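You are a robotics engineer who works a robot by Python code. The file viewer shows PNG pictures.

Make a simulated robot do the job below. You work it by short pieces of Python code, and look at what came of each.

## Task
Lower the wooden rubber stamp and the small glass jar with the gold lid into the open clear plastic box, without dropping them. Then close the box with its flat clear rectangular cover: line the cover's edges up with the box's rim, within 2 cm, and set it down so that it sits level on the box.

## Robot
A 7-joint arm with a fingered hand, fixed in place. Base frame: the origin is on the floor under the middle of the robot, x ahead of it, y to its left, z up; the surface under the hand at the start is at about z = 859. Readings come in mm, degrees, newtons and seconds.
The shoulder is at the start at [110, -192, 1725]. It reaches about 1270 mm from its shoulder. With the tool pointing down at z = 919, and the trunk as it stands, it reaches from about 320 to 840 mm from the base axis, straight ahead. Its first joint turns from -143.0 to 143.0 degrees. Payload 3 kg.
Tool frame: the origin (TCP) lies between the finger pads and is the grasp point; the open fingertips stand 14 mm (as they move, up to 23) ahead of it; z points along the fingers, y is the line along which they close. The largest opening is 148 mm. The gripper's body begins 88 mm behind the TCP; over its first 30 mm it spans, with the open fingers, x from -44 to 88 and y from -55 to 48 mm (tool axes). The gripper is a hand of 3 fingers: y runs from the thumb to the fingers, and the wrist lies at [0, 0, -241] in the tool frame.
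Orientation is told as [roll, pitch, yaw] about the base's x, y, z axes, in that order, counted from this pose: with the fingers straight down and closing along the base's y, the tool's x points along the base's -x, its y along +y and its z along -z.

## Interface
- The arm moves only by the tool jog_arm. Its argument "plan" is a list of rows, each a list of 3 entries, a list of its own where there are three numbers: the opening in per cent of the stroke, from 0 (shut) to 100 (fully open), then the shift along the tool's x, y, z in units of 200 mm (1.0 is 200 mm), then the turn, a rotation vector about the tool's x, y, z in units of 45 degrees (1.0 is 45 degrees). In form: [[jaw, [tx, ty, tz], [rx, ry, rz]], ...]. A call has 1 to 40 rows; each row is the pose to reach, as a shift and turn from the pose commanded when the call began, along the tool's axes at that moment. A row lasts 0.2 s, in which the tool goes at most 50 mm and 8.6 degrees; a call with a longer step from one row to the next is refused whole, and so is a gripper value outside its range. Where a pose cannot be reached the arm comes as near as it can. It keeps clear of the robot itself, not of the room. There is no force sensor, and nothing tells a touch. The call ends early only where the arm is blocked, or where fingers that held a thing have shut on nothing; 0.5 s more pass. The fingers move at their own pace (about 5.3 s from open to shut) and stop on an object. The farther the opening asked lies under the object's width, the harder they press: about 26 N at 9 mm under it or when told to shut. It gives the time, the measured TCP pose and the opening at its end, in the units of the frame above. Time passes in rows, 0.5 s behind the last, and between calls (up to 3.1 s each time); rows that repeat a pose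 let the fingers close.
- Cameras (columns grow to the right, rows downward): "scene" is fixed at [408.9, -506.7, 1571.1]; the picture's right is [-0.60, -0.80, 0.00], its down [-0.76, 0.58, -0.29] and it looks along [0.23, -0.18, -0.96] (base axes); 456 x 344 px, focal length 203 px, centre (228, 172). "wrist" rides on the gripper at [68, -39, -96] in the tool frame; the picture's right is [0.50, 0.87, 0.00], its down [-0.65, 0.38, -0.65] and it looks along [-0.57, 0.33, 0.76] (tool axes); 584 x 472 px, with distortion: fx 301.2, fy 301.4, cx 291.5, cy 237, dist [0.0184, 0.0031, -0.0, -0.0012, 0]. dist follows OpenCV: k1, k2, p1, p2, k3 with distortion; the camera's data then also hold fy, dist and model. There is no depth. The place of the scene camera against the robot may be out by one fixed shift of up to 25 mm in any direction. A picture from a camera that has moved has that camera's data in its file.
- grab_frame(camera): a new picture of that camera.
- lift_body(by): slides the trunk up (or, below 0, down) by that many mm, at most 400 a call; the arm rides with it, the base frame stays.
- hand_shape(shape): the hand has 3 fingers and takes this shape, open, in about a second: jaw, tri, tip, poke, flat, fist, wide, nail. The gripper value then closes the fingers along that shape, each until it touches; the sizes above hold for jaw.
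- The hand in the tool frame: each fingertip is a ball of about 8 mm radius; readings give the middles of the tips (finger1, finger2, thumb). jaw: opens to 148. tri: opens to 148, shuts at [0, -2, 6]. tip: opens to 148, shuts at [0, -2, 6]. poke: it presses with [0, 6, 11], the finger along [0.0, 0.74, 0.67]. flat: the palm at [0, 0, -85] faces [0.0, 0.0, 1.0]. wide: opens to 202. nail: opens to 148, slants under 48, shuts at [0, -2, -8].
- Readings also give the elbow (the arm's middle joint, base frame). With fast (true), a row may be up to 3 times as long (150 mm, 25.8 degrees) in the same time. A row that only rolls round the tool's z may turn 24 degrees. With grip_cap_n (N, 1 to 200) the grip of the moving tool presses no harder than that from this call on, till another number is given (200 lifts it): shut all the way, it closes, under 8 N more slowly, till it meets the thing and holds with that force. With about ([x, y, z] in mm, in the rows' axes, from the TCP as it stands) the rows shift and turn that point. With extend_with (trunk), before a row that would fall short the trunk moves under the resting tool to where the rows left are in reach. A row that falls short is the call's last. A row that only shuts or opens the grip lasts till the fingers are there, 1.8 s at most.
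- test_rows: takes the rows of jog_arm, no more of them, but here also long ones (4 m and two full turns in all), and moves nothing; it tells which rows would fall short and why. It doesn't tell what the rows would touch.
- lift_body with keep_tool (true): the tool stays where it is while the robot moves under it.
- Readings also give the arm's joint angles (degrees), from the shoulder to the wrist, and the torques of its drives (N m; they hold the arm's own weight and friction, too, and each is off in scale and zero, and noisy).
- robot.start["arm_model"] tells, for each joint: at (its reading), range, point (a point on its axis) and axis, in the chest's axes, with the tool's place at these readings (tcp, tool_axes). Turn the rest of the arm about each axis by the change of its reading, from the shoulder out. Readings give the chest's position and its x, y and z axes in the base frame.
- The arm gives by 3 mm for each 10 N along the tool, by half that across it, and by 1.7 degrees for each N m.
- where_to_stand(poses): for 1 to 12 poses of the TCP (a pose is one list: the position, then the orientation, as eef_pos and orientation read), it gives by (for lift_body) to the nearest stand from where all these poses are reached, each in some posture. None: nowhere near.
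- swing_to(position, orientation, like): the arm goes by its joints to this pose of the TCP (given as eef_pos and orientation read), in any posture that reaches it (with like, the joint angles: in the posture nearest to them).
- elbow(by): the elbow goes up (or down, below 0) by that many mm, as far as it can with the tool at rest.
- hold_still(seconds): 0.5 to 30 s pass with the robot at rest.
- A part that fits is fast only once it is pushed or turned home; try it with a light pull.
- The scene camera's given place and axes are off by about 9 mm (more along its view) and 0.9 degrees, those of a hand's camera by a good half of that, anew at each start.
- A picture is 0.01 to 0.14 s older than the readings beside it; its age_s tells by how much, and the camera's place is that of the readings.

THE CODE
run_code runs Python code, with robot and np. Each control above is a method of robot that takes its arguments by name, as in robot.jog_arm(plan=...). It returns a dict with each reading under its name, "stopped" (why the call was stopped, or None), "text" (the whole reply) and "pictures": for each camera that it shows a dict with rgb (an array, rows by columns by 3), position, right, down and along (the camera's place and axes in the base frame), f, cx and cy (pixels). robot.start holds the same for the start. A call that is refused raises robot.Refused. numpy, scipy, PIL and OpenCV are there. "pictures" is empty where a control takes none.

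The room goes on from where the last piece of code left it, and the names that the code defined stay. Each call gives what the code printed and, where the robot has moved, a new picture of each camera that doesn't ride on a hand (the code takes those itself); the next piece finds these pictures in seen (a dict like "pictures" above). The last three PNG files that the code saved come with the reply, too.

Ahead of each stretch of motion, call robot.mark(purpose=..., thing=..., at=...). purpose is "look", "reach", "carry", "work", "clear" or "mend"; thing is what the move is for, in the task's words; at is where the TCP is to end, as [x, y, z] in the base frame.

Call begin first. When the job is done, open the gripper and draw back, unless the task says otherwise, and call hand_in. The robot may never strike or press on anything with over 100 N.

Request:
begin()

```text
The code runs in /workdir/runs/start0.
t: 0.0
eef_pos: [430.3, -797.5, 1141.0]
orientation: [0.1, 0.0, 0.0]
gripper_width: 147.7
shape: jaw
fingertips: [[70.7, 40.5, 6.3], [-72.0, 40.8, 5.4], [-0.4, -81.7, 6.4]]
joint angles: [23.3, 13.5, 35.2, 16.1, 54.5, -39.4, -141.0]
joint torques: [1.27, 13.53, 9.91, 2.23, -0.1, -0.09, -0.07]
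elbow: [264.7, -593.3, 1389.1]
trunk travel left (down, up): [-843.0, 47.0]
chest position: [1.3, -4.1, 1639.2]
chest axes: [[1.0, 0.0002, -0.0009], [-0.0002, 1.0, 0.0028], [0.0009, -0.0028, 1.0]]
at 0 s; pictures: scene
```

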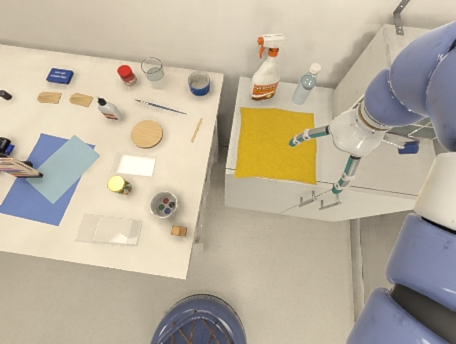

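```python
from PIL import Image
import cv2
s=robot.start
print({k:v for k,v in s.items() if k not in('pictures','text')})
p=s['pictures']['scene']
print({k:v for k,v in p.items() if k!='rgb'})
def save(rgb,name,box=None,k=3):
    im=Image.fromarray(rgb)
    if box: im=im.crop(box)
    im=im.resize((im.width*k,im.height*k),Image.BICUBIC); im.save(name)
save(p['rgb'],'a.png',k=3)
save(p['rgb'],'b.png',(60,130,220,270),k=7)
w=robot.grab_frame(camera='wrist')
pw=w['pictures']['wrist'];print({k:v for k,v in pw.items() if k!='rgb'})
save(pw['rgb'],'c.png',k=2)
```

```text
{'stopped': None, 't': 0.0, 'eef_pos': [430.3, -797.5, 1141.0], 'orientation': [0.1, 0.0, 0.0], 'gripper_width': 147.7, 'shape': 'jaw', 'fingertips': [[70.7, 40.5, 6.3], [-72.0, 40.8, 5.4], [-0.4, -81.7, 6.4]], 'joint angles': [23.3, 13.5, 35.2, 16.1, 54.5, -39.4, -141.0], 'joint torques': [1.27, 13.53, 9.91, 2.23, -0.1, -0.09, -0.07], 'elbow': [264.7, -593.3, 1389.1], 'trunk travel left (down, up)': [-843.0, 47.0], 'chest position': [1.3, -4.1, 1639.2], 'chest axes': [[1.0, 0.0002, -0.0009], [-0.0002, 1.0, 0.0028], [0.0009, -0.0028, 1.0]], 'arm_model': {'at': [23.29, 13.46, 35.22, 16.07, 54.46, -39.39, -141.0], 'range': [[-141.0, 141.0], [-24.0, 37.0], [-36.0, 36.0], [-17.0, 37.0], [-164.0, 164.0], [-39.0, 39.0], [-172.0, 172.0]], 'point': [[108.4, -187.2, 85.7], [158.7, -209.4, -147.5], [226.7, -288.9, -257.3], [265.4, -588.9, -246.7], [309.5, -643.3, -208.9], [428.1, -789.7, -253.1], [428.1, -789.9, -313.1]], 'axis': [[0.0009, -0.0028, -1.0], [-1.1859, -2.7556, 0.0067], [-1.398, 0.5985, -1.2991], [-2.7757, -0.257, 2.8687], [0.5548, -0.6826, 0.4757], [-2.3305, -1.8891, 0.0072], [0.0006, -0.0045, -1.0]], 'slides': [False, False, False, False, False, False, False], 'tcp': [428.2, -790.7, -493.8], 'tool_axes':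 [[-1.0, -0.0005, -0.0006], [-0.0005, 1.0, -0.0045], [0.0006, -0.0045, -1.0]]}}
{'position': array([ 408.9, -506.7, 1571.1]), 'right': array([-0.6024, -0.7982,  0.    ]), 'down': array([-0.7632,  0.5759, -0.2931]), 'along': array([ 0.2339, -0.1765, -0.9561]), 'f': 202.8, 'cx': 228.0, 'cy': 172.0, 'age_s': 0.091}
{'position': array([ 364. , -836.7, 1237. ]), 'right': array([-0.5008,  0.8656,  0.0014]), 'down': array([0.6557, 0.3783, 0.6535]), 'along': array([ 0.5651,  0.3282, -0.7569]), 'f': 301.2, 'cx': 291.5, 'cy': 237.0, 'fy': 301.4, 'dist': array([ 0.0184,  0.0031, -0.    , -0.0012,  0.    ]), 'model': 'radial', 'age_s': 0.093}
at 0 s; pictures: a.png, b.png, c.png
```

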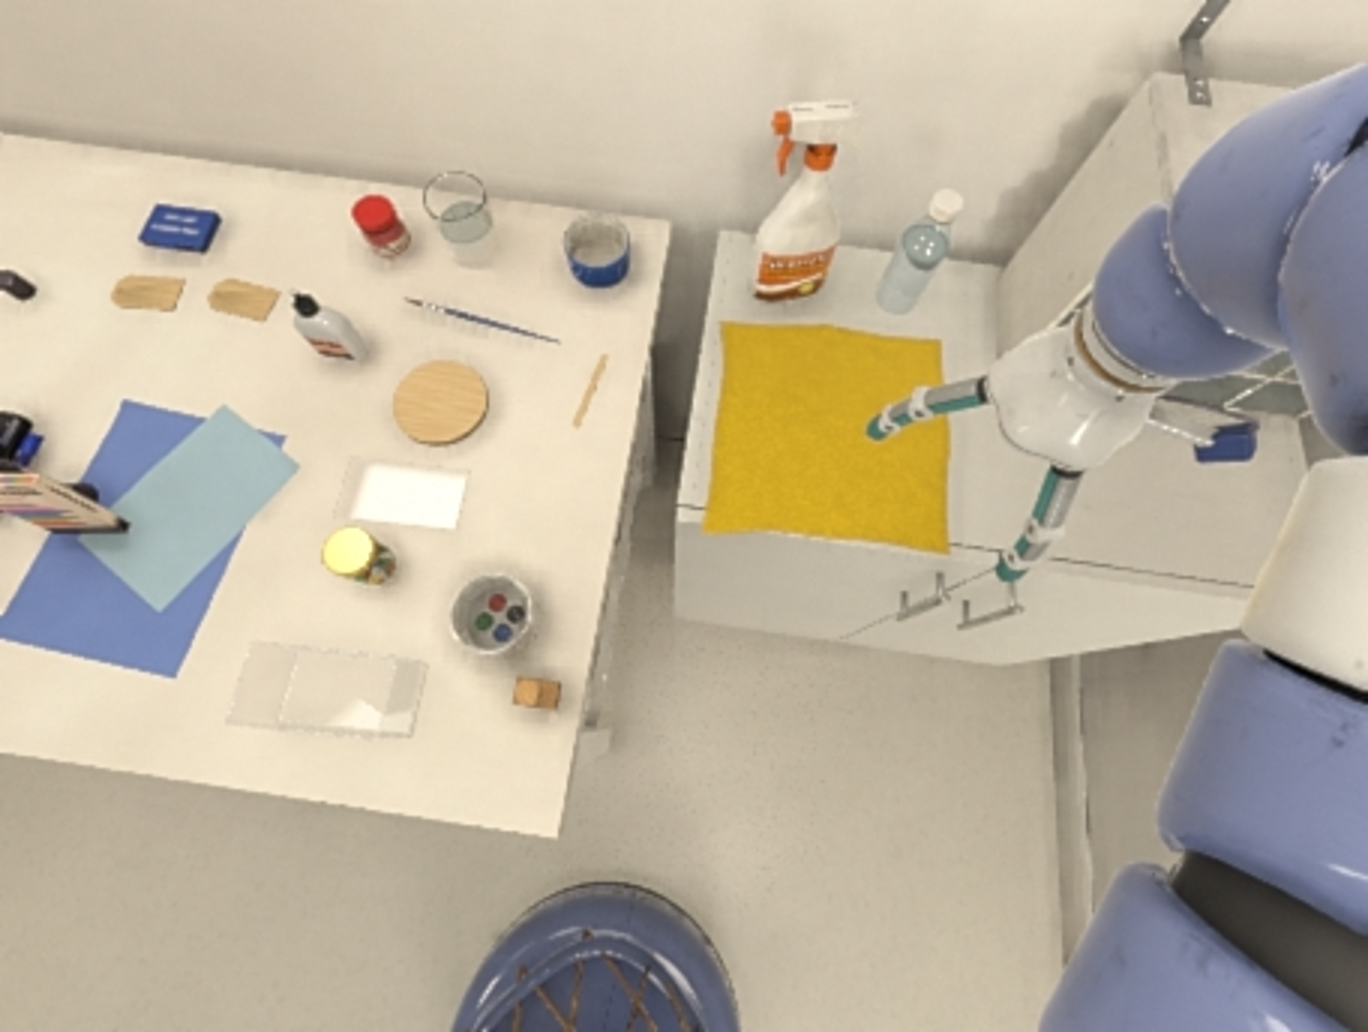

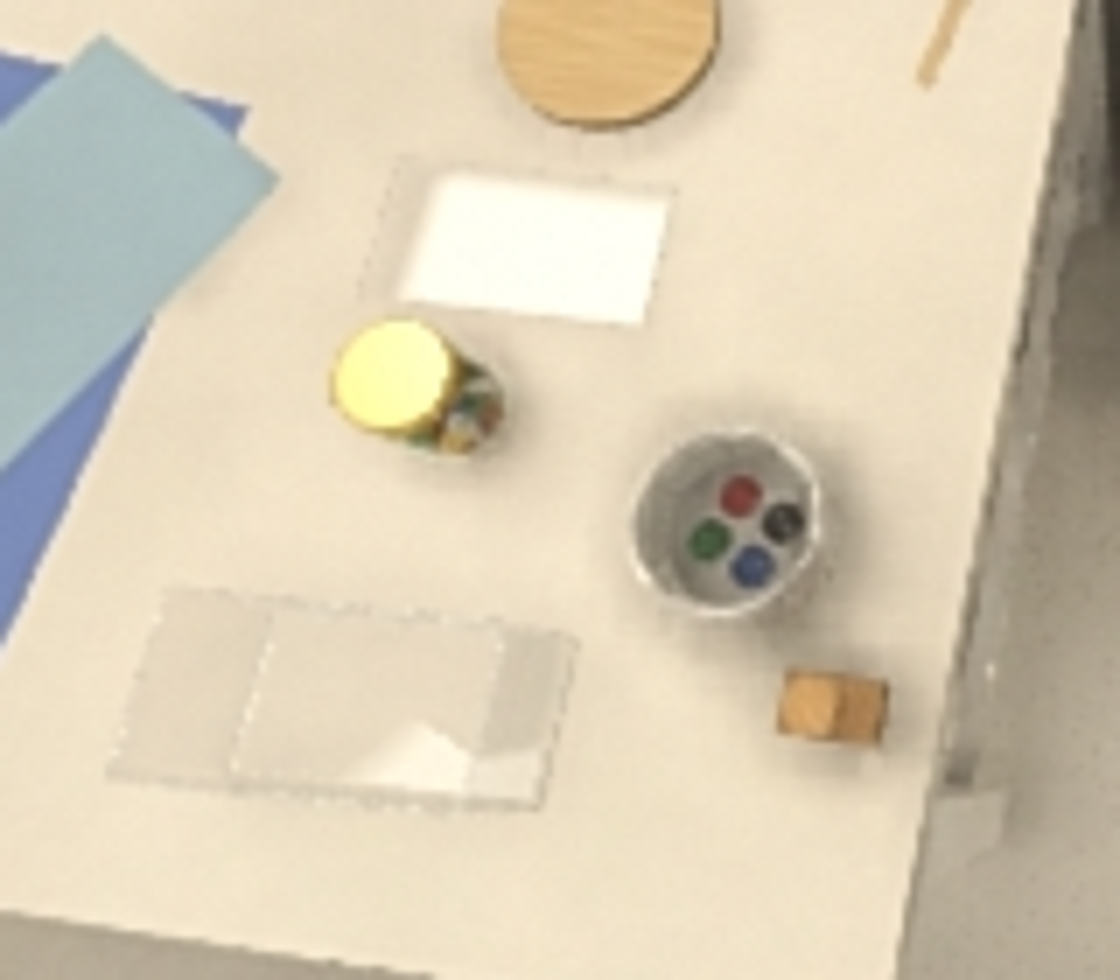

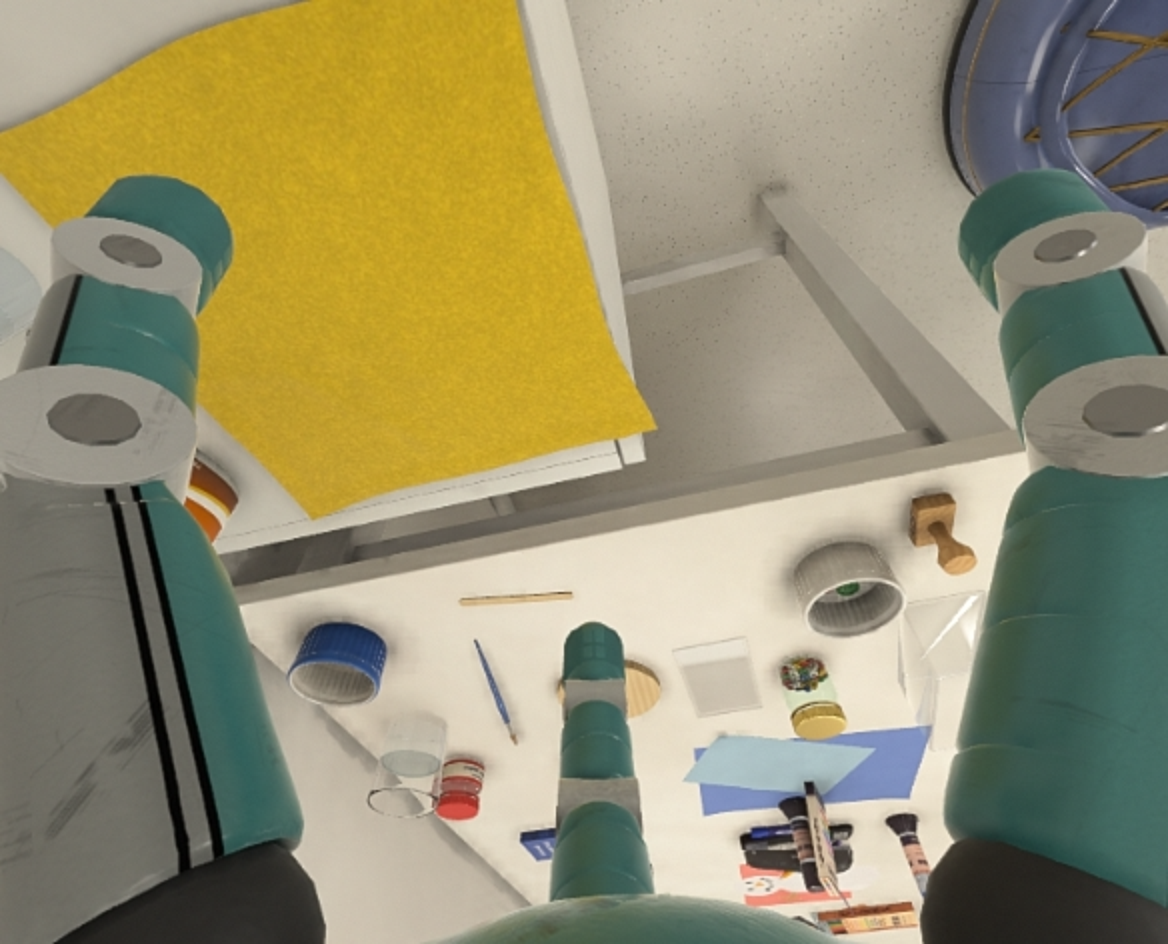

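```python
P0=p; W0=pw
def ray(c,u,v):
    if 'dist' in c:
        K=np.array([[c['f'],0,c['cx']],[0,c['fy'],c['cy']],[0,0,1.]])
        x,y=cv2.undistortPoints(np.array([[[u,v]]],float),K,np.array(c['dist']))[0,0]
    else:
        x=(u-c['cx'])/c['f']; y=(v-c['cy'])/c['f']
    d=np.array(c['along'])+x*np.array(c['right'])+y*np.array(c['down'])
    return np.array(c['position'],float),d/np.linalg.norm(d)
def onz(c,u,v,z):
    o,d=ray(c,u,v); return o+d*(z-o[2])/d[2]
def tri(*obs):
    A=np.zeros((3,3));b=np.zeros(3);rs=[]
    for c,u,v in obs:
        o,d=ray(c,u,v);M=np.eye(3)-np.outer(d,d);A+=M;b+=M@o;rs.append((M,o))
    X=np.linalg.solve(A,b)
    return X.round(1),[round(float(np.linalg.norm(M@(X-o))),1) for M,o in rs]
def proj(c,X):
    X=np.atleast_2d(X)-np.array(c['position'])
    x=X@np.array(c['right']);y=X@np.array(c['down']);z=X@np.array(c['along'])
    x=x/z;y=y/z
    if 'dist' in c:
        k1,k2,p1,p2,k3=c['dist'];r=x*x+y*y;g=1+k1*r+k2*r*r+k3*r**3
        x,y=x*g+2*p1*x*y+p2*(r+2*x*x),y*g+p1*(r+2*y*y)+2*p2*x*y
    return np.stack([c['cx']+c['f']*x,c['cy']+c.get('fy',c['f'])*y],1)
from PIL import ImageDraw
def zoom(c,name,box,k,step=10,gain=None,pts=None,lines=None):
    rgb=c['rgb']
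    if gain:
        rgb=np.clip((rgb.astype(float)-gain[0])*255/(gain[1]-gain[0]),0,255).astype(np.uint8)
    im=Image.fromarray(rgb).crop(box); im=im.resize((im.width*k,im.height*k),Image.BICUBIC)
    d=ImageDraw.Draw(im)
    f=lambda u,v:((u-box[0]+.5)*k,(v-box[1]+.5)*k)
    for u in range(-(-box[0]//step)*step,box[2],step):
        x=f(u,0)[0]; d.line([x,0,x,6],fill='red'); d.text((x+2,6),str(u),fill='red')
    for v in range(-(-box[1]//step)*step,box[3],step):
        y=f(0,v)[1]; d.line([0,y,6,y],fill='red'); d.text((8,y-5),str(v),fill='red')
    if pts is not None:
        for u,v in pts:
            x,y=f(u,v); d.ellipse([x-2,y-2,x+2,y+2],outline='red')
    if lines is not None:
        for L in lines:
            d.line([f(u,v) for u,v in L],fill='red')
    im.save(name)
zoom(W0,'a.png',(320,230,500,390),7)
zoom(P0,'b.png',(60,130,220,290),7,gain=(130,255))
```

```text
at 0 s; pictures: a.png, b.png
```

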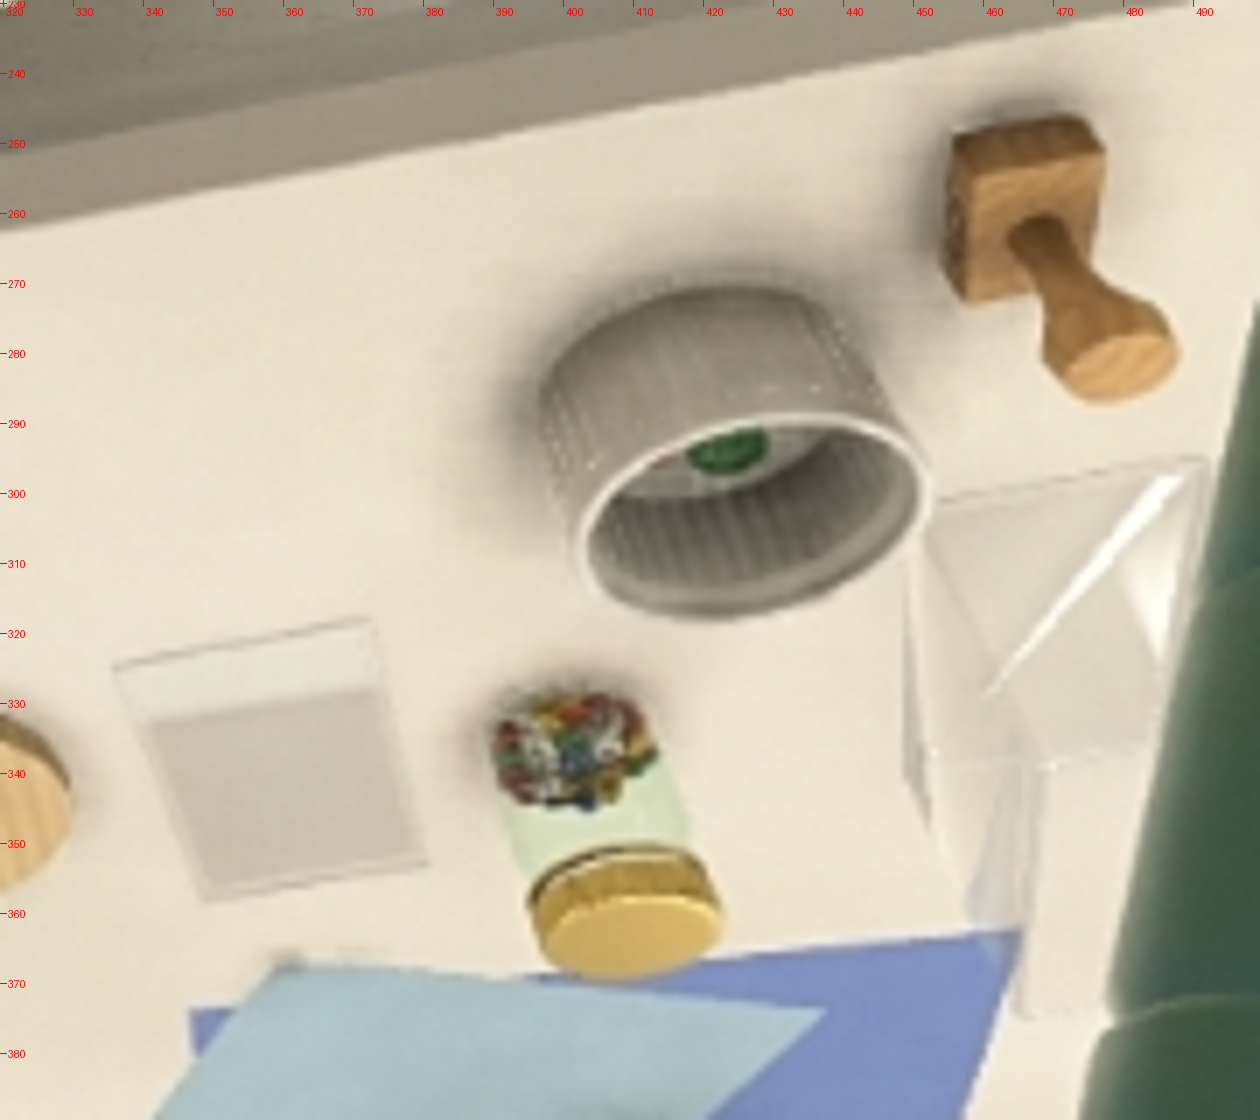

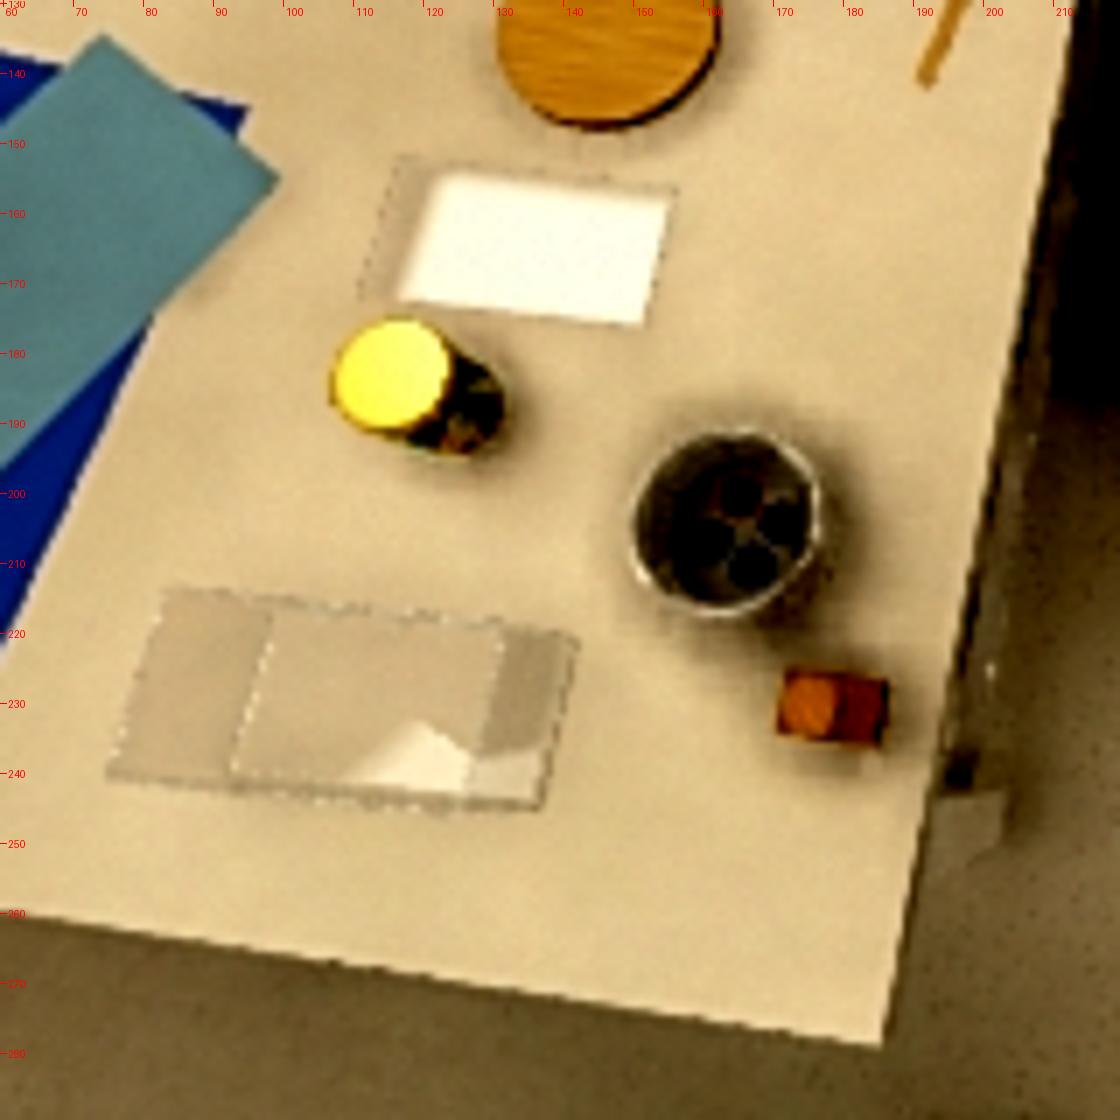

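```python
pairs={'jar top':((115.5,183),(410,363.5)),'stamp top':((175,230),(478.5,282)),
'cover a':((156.5,156.5),(335.7,324.7)),'cover b':((151.5,176),(372.5,318)),'cover c':((110,172),(380.5,353)),'cover d':((116.5,152),(348.5,358.3)),
'teal':((99.5,155),(359,367)),'blue':((95,144.7),(346.5,374)),'blue2':((58.5,225.5),(465.5,362.5)),'teal2':((53.3,203.3),(437.5,374)),
'stick1':((191.7,141.5),(286,297.5)),'stick2':((201.3,118),(229.5,300.5)),
'boxbot':((136.5,245),(491.5,294.5)),'boxtop1':((131.5,219),(469,339)),'boxtop2':((83,213.5),(465,375)),'ramekin':((163.3,204.2),(427,303))}
for k,(a,b) in pairs.items(): print(k,*tri((P0,*a),(W0,*b)))
```

```text
jar top [ 763.4 -313.1  929.9] [7.1, 7.1]
stamp top [ 527.5 -384.9  913.9] [9.6, 9.6]
cover a [ 798.9 -465.6  866.2] [9.4, 9.4]
cover b [ 744.8 -410.1  863.3] [7.9, 7.9]
cover c [ 850.5 -296.2  861.6] [7.9, 7.9]
cover d [ 903.6 -354.   866.3] [7.8, 7.8]
teal [ 935.1 -295.6  860.6] [7.6, 7.6]
blue [ 982.8 -301.   861.2] [6.9, 6.9]
blue2 [789.2 -61.8 852.6] [7.5, 7.5]
teal2 [869.4 -79.3 855.1] [6.2, 6.2]
stick1 [ 768.9 -605.1  868.4] [9.1, 9.1]
stick2 [ 831.6 -694.8  867.6] [10.3, 10.3]
boxbot [ 574.  -243.9  851.6] [8.7, 8.7]
boxtop1 [ 629.2 -301.   938.3] [8.1, 8.1]
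boxtop2 [ 732.4 -189.1  937.3] [6.3, 6.3]
ramekin [ 621.3 -396.   899.2] [8.4, 8.4]
at 0 s; pictures: none, as the robot has not moved
```

```python
from scipy.spatial.transform import Rotation as Rot, Slerp
R0=np.diag([-1.,1,-1])
def RM(o): return Rot.from_euler('xyz',o,degrees=True).as_matrix()@R0
def toolcam(c,r):
    R=RM(r['orientation']);d=dict(c)
    d['position']=R.T@(np.array(c['position'])-np.array(r['eef_pos']))
    for k in('right','down','along'): d[k]=R.T@np.array(c[k])
    return d
print({k:v for k,v in w.items() if k!='pictures'})
TC=toolcam(W0,s);print(TC['position'],TC['right'],TC['down'],TC['along'])
for hw in (6,8,10):
  for nm,(u,v) in dict(j3=(131,251),j3e1=(52,240),j3e2=(200,268),j3t=(115,218),j3b=(150,286),j2=(94,419),j2e=(198,425),j2t=(80,364),j2b=(90,484),base=(300,840)).items():
    o,d=ray(TC,u/2,v/2);print(hw,nm,(o+d*(hw-o[0])/d[0]).round(1))
R=RM(s['orientation'])
tips=np.array(s['eef_pos'])+np.array(s['fingertips'])@R.T
zoom(P0,'a.png',(275,90,435,210),7,pts=proj(P0,np.vstack([tips,W0['position']])))
zoom(W0,'b.png',(0,0,584,472),2,step=50,pts=proj(W0,tips))
for yaw in (-43,17,47,77):
    print(yaw,robot.where_to_stand(poses=[[527,-385,1060,0,0,yaw],[527,-385,905,0,0,yaw],[640,-230,905,0,0,yaw],[640,-230,1050,0,0,yaw],[763,-313,925,0,0,yaw],[825,-380,865,0,0,yaw],[825,-380,1000,0,0,yaw]])['text'])
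```

```text
{'stopped': None, 'text': 'taken', 'taken': ''}
[ 66.3        -39.03238877 -96.06827066] [5.00800000e-01 8.65601125e-01 1.10758366e-04] [-0.6557      0.37944    -0.65283875] [-0.5651      0.32687846  0.75747166]
6 j3 [  6.  -78.   -9.8]
6 j3e1 [  6.  -84.5 -15. ]
6 j3e2 [  6.  -70.6  -6.5]
6 j3t [  6.  -83.1  -3.8]
6 j3b [  6.  -72.9 -15.6]
6 j2 [  6.  -65.6 -41.8]
6 j2e [  6.  -57.3 -37.2]
6 j2t [  6.  -70.8 -34.6]
6 j2b [  6.  -61.5 -50.1]
6 base [  6.  -31.3 -77.5]
8 j3 [  8.  -76.7 -12.7]
8 j3e1 [  8.  -83.  -17.7]
8 j3e2 [  8.  -69.6  -9.4]
8 j3t [  8.  -81.6  -6.9]
8 j3b [  8.  -71.7 -18.3]
8 j2 [  8.  -64.7 -43.6]
8 j2e [  8.  -56.7 -39.1]
8 j2t [  8.  -69.7 -36.7]
8 j2b [  8.  -60.7 -51.6]
8 base [  8.  -31.5 -78.1]
10 j3 [ 10.  -75.5 -15.5]
10 j3e1 [ 10.  -81.5 -20.3]
10 j3e2 [ 10.  -68.5 -12.4]
10 j3t [ 10.  -80.1 -10. ]
10 j3b [ 10.  -70.6 -20.9]
10 j2 [ 10.  -63.8 -45.4]
10 j2e [ 10.  -56.1 -41.1]
10 j2t [ 10.  -68.7 -38.7]
10 j2b [ 10.  -60.  -53.1]
10 base [ 10.  -31.8 -78.8]
-43 by: None
17 by: None
47 by: None
77 by: None
at 0 s; pictures: scene, a.png, b.png
```

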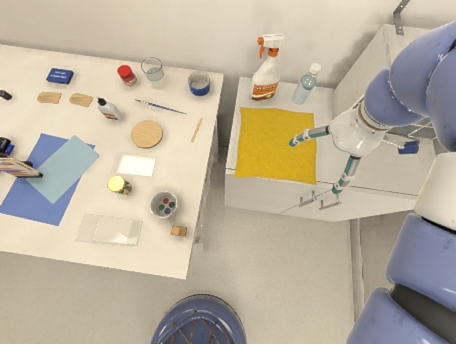

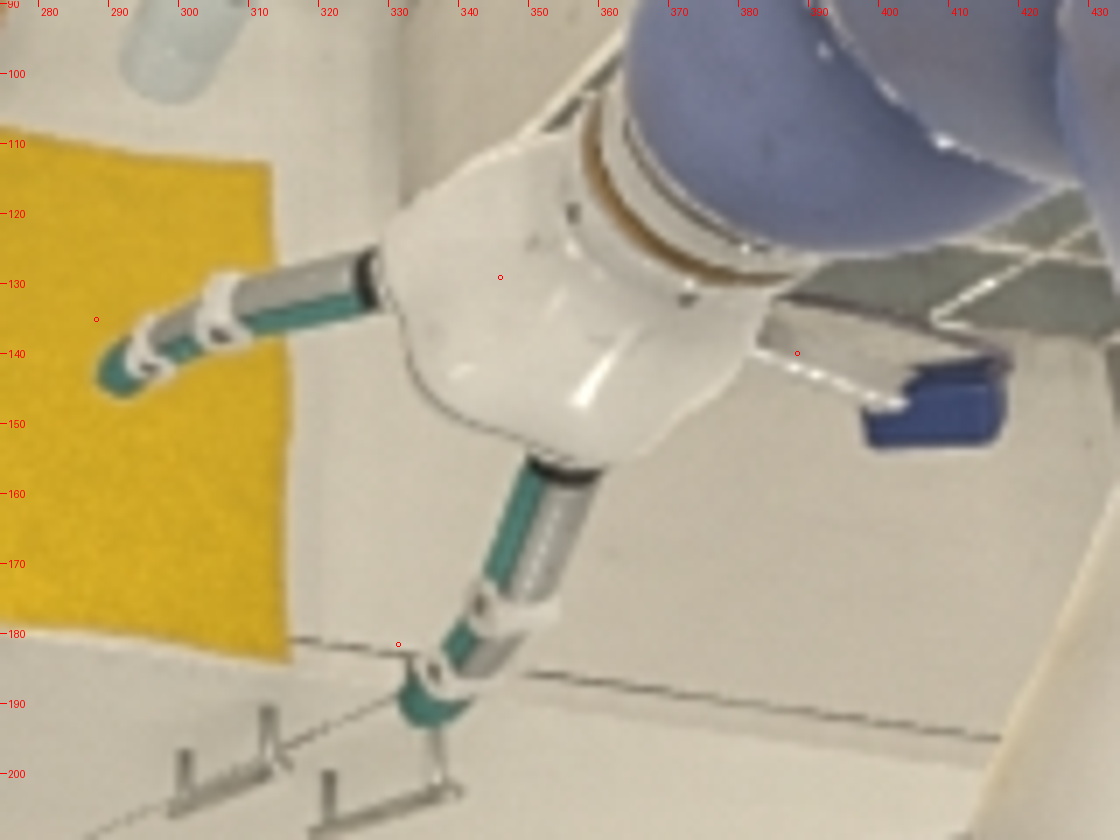

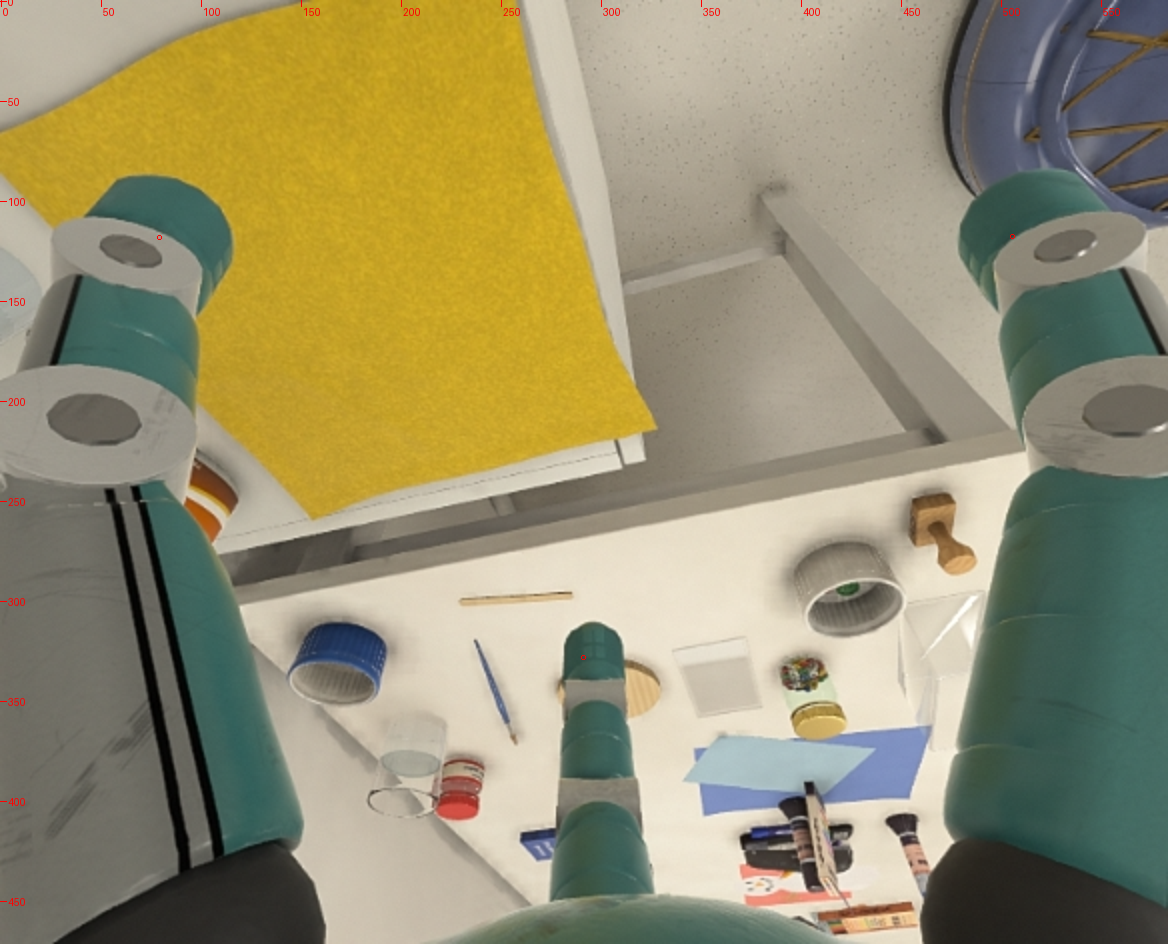

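```python
for P in [[527,-385,1060],[527,-385,1000],[527,-385,905],[640,-230,905],[640,-230,1050],[763,-313,925],[763,-313,1030],[825,-380,865],[825,-380,1000]]:
    print(P,[robot.where_to_stand(poses=[P+[0,0,yaw]])['text'] for yaw in (-43,47)])
AM=s['arm_model']
def fk(q,chest=None,axes=None):
    chest=np.array(s['chest position'] if chest is None else chest); A=np.array(s['chest axes'] if axes is None else axes).T
    Rr=np.eye(3);t=np.zeros(3);pts=[]
    for i in range(7):
        a=np.array(AM['axis'][i]);pt=np.array(AM['point'][i])
        pts.append(chest+A@(Rr@pt+t))
        Ri=Rot.from_rotvec(a*np.radians(q[i]-AM['at'][i])).as_matrix()
        t=t+Rr@(pt-Ri@pt);Rr=Rr@Ri
    return chest+A@(Rr@np.array(AM['tcp'])+t),A@Rr@np.array(AM['tool_axes']).T,np.array(pts)
print(fk(s['joint angles']))
def rel(p0,Ra,p1,Rb,j):
    return [float(j),(Ra.T@(np.array(p1)-p0)/200).tolist(),(Rot.from_matrix(Ra.T@Rb).as_rotvec(degrees=True)/45).tolist()]
p0=np.array(s['eef_pos']);Ra=RM(s['orientation'])
for yaw in (0,17,47):
    rows=[rel(p0,Ra,P,RM([0,0,yaw]),50) for P in [[500,-500,1080],[527,-385,1020],[527,-385,905],[527,-385,1020],[640,-270,1020],[640,-270,905],[640,-270,1020],[763,-313,1000],[763,-313,920],[763,-313,1030],[825,-380,1000],[825,-380,865]]]
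    print(yaw,robot.test_rows(plan=rows)['text'])
```

```text
[527, -385, 1060] ['by: 0.0', 'by: 0.0']
[527, -385, 1000] ['by: 0.0', 'by: 0.0']
[527, -385, 905] ['by: 0.0', 'by: 0.0']
[640, -230, 905] ['by: 0.0', 'by: 0.0']
[640, -230, 1050] ['by: 0.0', 'by: 0.0']
[763, -313, 925] ['by: -100.0', 'by: -100.0']
[763, -313, 1030] ['by: 0.0', 'by: 0.0']
[825, -380, 865] ['by: -300.0', 'by: -300.0']
[825, -380, 1000] ['by: -200.0', 'by: -200.0']
(array([ 430.49558642, -793.33480263, 1143.91270432]), array([[-0.99999453, -0.0028096 ,  0.00212491],
       [-0.0028101 ,  1.0000066 , -0.00269713],
       [-0.002119  , -0.00270297, -1.00000874]]), array([[ 109.81457   , -191.51828   , 1724.27828   ],
       [ 159.90537034, -213.06400286, 1490.97085   ],
       [ 228.02022229, -292.34586634, 1381.08348288],
       [ 266.85236866, -592.35366524, 1390.99336291],
       [ 311.00843896, -646.70448083, 1428.79929585],
       [ 430.02873216, -792.76865074, 1384.61472499],
       [ 430.12006495, -792.86056177, 1324.61427203]]))
0 would fall short: row 12 (row 12: the arm can't take that pose from this posture; short by 9.0 mm and 0.0 degrees; the last pose is in reach with the trunk moved by -50.0 mm; with extend_with the robot looks for a place from which the rows are in reach)
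fingertips at the last pose, as now bent (base frame): [[753.0, -338.0, 859.0], [895.0, -337.0, 859.0], [824.0, -461.0, 860.0]]
17 would fall short: row 12 (row 12: the arm can't take that pose from this posture; short by 8.0 mm and 0.0 degrees; the last pose is in reach with the trunk moved by -50.0 mm; with extend_with the robot looks for a place from which the rows are in reach)
fingertips at the last pose, as now bent (base frame): [[744.0, -360.0, 859.0], [879.0, -319.0, 859.0], [848.0, -457.0, 859.0]]
47 would fall short: row 12 (row 12: the arm can't take that pose from this posture; short by 9.0 mm and 0.0 degrees; the last pose is in reach with the trunk moved by -50.0 mm; with extend_with the robot looks for a place from which the rows are in reach)
fingertips at the last pose, as now bent (base frame): [[745.0, -403.0, 859.0], [842.0, -299.0, 859.0], [884.0, -434.0, 859.0]]
at 0 s; pictures: scene
```

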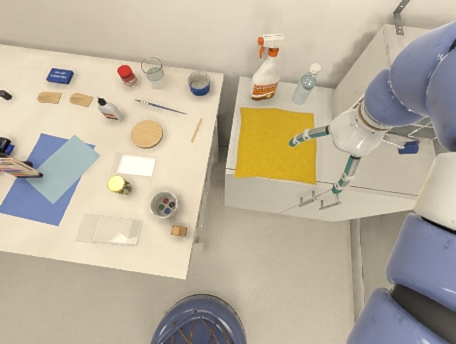

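```python
from scipy.optimize import least_squares
lo,hi=np.array(AM['range']).T
def ik(P,R,dz=0,q0=None):
    q0=np.clip(np.array(s['joint angles'] if q0 is None else q0),lo+.5,hi-.5)
    ch=np.array(s['chest position'])+[0,0,dz]
    def f(q):
        p_,R_,_=fk(q,ch)
        return np.r_[p_-P,Rot.from_matrix(R_@R.T).as_rotvec()*300,((q-(lo+hi)/2)/((hi-lo)/2))**3*1.0]
    r=least_squares(f,q0,bounds=(lo,hi))
    return r.x,np.linalg.norm(r.fun[:6])
np.set_printoptions(suppress=True,precision=2,linewidth=150)
for dz in (0,-60,-120):
    print(dz)
    for P in [[527,-385,1060],[527,-385,1000],[527,-385,905],[640,-270,1020],[640,-270,905],[763,-313,920],[763,-313,1030],[825,-380,1000],[825,-380,860]]:
        q,e=ik(np.array(P),RM([0,0,47]),dz);print(P,q.round(0),round(e,1))
```

```text
0
[527, -385, 1060] [   8.    7.   36.   32.   89.  -39. -103.] 0.0
[527, -385, 1000] [   7.    4.   32.   32.   77.  -39. -107.] 0.0
[527, -385, 905] [   1.    1.   29.   29.   63.  -35. -115.] 0.0
[640, -270, 1020] [ -13.    6.   31.   28.   71.  -39. -102.] 0.0
[640, -270, 905] [ -19.    3.   28.   24.   57.  -35. -112.] 0.0
[763, -313, 920] [   5.   17.    1.    8.    2.  -27. -144.] 0.0
[763, -313, 1030] [ -20.   11.   28.   18.   48.  -37. -132.] 0.0
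[825, -380, 1000] [   3.   18.    7.   11.    8.  -32. -149.] 22.2
[825, -380, 860] [   2.   14.    6.   11.    9.  -27. -148.] 72.5
-60
[527, -385, 1060] [ 13.   9.  36.  33.  97. -39. -99.] 24.9
[527, -385, 1000] [   8.    7.   36.   32.   89.  -39. -103.] 0.0
[527, -385, 905] [   5.    3.   31.   31.   71.  -37. -110.] 0.0
[640, -270, 1020] [-14.   8.  36.  28.  82. -39. -99.] 5.0
[640, -270, 905] [ -16.    5.   30.   27.   64.  -37. -107.] 0.0
[763, -313, 920] [ -21.   11.   25.   16.   42.  -35. -137.] 0.0
[763, -313, 1030] [ -23.   12.   32.   19.   56.  -39. -130.] 0.0
[825, -380, 1000] [   3.   19.    7.   11.    7.  -34. -149.] 7.3
[825, -380, 860] [   2.   15.    7.   11.    9.  -29. -148.] 48.3
-120
[527, -385, 1060] [ 17.  12.  36.  34. 107. -39. -95.] 48.2
[527, -385, 1000] [ 13.   9.  36.  33.  97. -39. -99.] 24.9
[527, -385, 905] [   8.    5.   33.   32.   81.  -39. -105.] 0.0
[640, -270, 1020] [ -9.   9.  36.  29.  89. -39. -96.] 36.3
[640, -270, 905] [ -13.    6.   32.   28.   72.  -39. -102.] 0.0
[763, -313, 920] [ -20.   11.   28.   19.   49.  -38. -131.] 0.0
[763, -313, 1030] [ -30.   13.   36.   15.   55.  -39. -139.] 18.0
[825, -380, 1000] [   5.   22.    5.    8.    4.  -34. -150.] 0.0
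[825, -380, 860] [   3.   17.    7.   11.    8.  -31. -149.] 28.1
at 0 s; pictures: none, as the robot has not moved
```

```python
ST={'p':np.array(s['eef_pos']),'R':RM(s['orientation']),'j':100.,'last':s}
def rows_for(wps,j=None,v=35.,wdeg=6.,blend=30.,nmin=2,jramp=False):
    # wps: list of (pos, orientation or None); smooth path through them
    Ps=[ST['p']];Rs=[ST['R']]
    for P,o in wps:
        Ps.append(np.array(P,float));Rs.append(Rs[-1] if o is None else (o if np.ndim(o)==2 else RM(o)))
    Ps=np.array(Ps);rot=Rot.from_matrix(np.array(Rs))
    L=[max(np.linalg.norm(Ps[i+1]-Ps[i]),np.degrees((rot[i].inv()*rot[i+1]).magnitude())*v/wdeg,1e-3) for i in range(len(Ps)-1)]
    S=np.r_[0,np.cumsum(L)];sl=Slerp(S,rot)
    pos=lambda x:np.array([np.interp(x,S,Ps[:,k]) for k in range(3)])
    n=max(nmin,int(np.ceil(S[-1]/v))+2)
    wv=np.minimum(1,np.minimum(np.arange(1,n+1),np.arange(n,0,-1))/3.);ss=np.minimum(np.cumsum(wv)/wv.sum()*S[-1],S[-1])
    j=ST['j'] if j is None else j;rows=[]
    for i,x in enumerate(ss):
        b=min(blend,x,S[-1]-x)
        P=pos(np.linspace(x-b,x+b,11)).mean(1)
        jj=ST['j']+(j-ST['j'])*(i+1)/n if jramp else j
        rows.append(rel(ST['p'],ST['R'],P,sl(x).as_matrix(),jj))
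    return rows,Ps[-1],Rs[-1],j
def show(r):
    print({k:r[k] for k in('stopped','t','eef_pos','orientation','gripper_width','fingertips','joint angles','joint torques','chest position')})
def go(wps,j=None,kw={},extra=0,**k):
    rows,P,R,j=rows_for(wps,j,**k)
    r=robot.jog_arm(plan=rows+[rows[-1]]*extra,**kw)
    ST.update(p=P,R=R,j=j,last=r);show(r)
    if r['stopped'] or np.linalg.norm(P-r['eef_pos'])>4: print('!!',r['text'])
    return r
def test(wps,**k):
    t=robot.test_rows(plan=rows_for(wps,**k)[0])['text'];print(t);return 'would fall short' not in t
WS=[W0]
def wrist(name='w.png'):
    c=robot.grab_frame(camera='wrist')['pictures']['wrist'];c['read']=ST['last'];WS.append(c)
    zoom(c,name,(0,0,584,472),2,step=50);print('wrist',len(WS)-1);return c
W0['read']=s
wp=[([500,-450,1050],[0,0,-13])]
if test(wp):
    robot.mark(purpose='reach',thing='wooden rubber stamp',at=[527,-385,915])
    go(wp,j=70);wrist()
```

```text
every row is in reach
fingertips at the last pose, as now bent (base frame): [[439.0, -393.0, 1045.0], [577.0, -424.0, 1045.0], [480.0, -528.0, 1045.0]]
{'stopped': None, 't': 4.0, 'eef_pos': [496.6, -448.8, 1049.2], 'orientation': [-0.1, 0.1, -12.7], 'gripper_width': 103.5, 'fingertips': [[51.8, 29.7, 6.3], [-51.9, 30.4, 6.2], [0.4, -58.7, 6.0]], 'joint angles': [28.9, 4.3, 31.2, 32.1, 75.8, -39.0, -68.2], 'joint torques': [1.9, 11.47, 4.52, -0.44, -0.16, 0.18, -0.1], 'chest position': [1.8, -3.3, 1640.1]}
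wrist 1
at 4 s; pictures: scene, w.png
```

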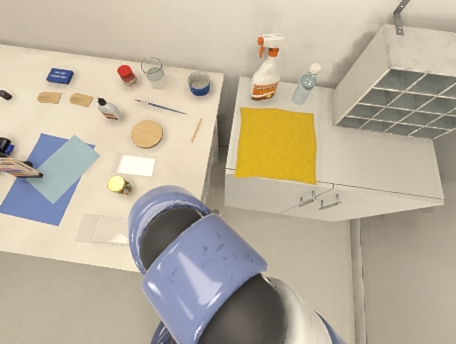

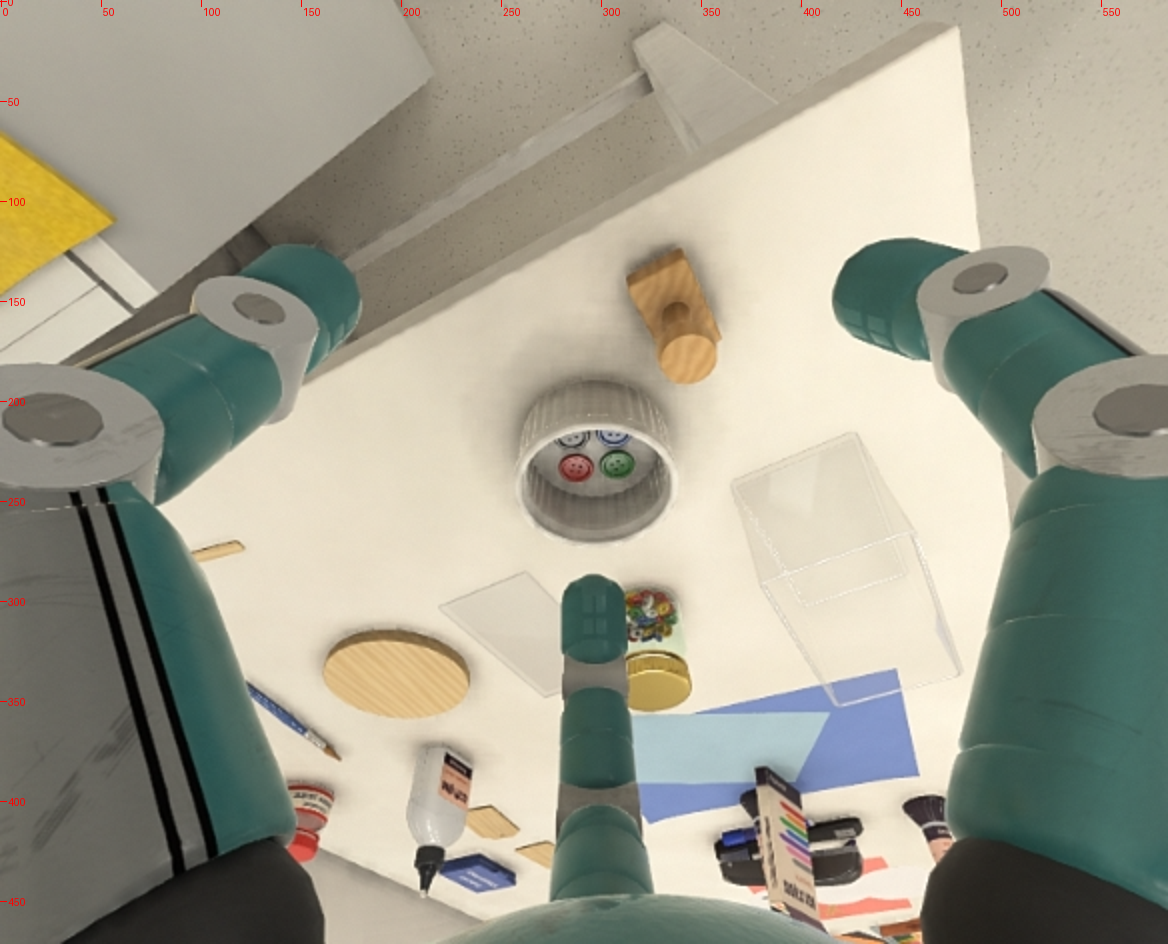

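```python
W1=WS[1]
zoom(W1,'a.png',(345,200,500,365),7,gain=(150,255))
zoom(W1,'b.png',(290,110,390,200),10)
zoom(W1,'c.png',(205,270,365,380),7)
```

```text
at 4 s; pictures: a.png, b.png, c.png
```

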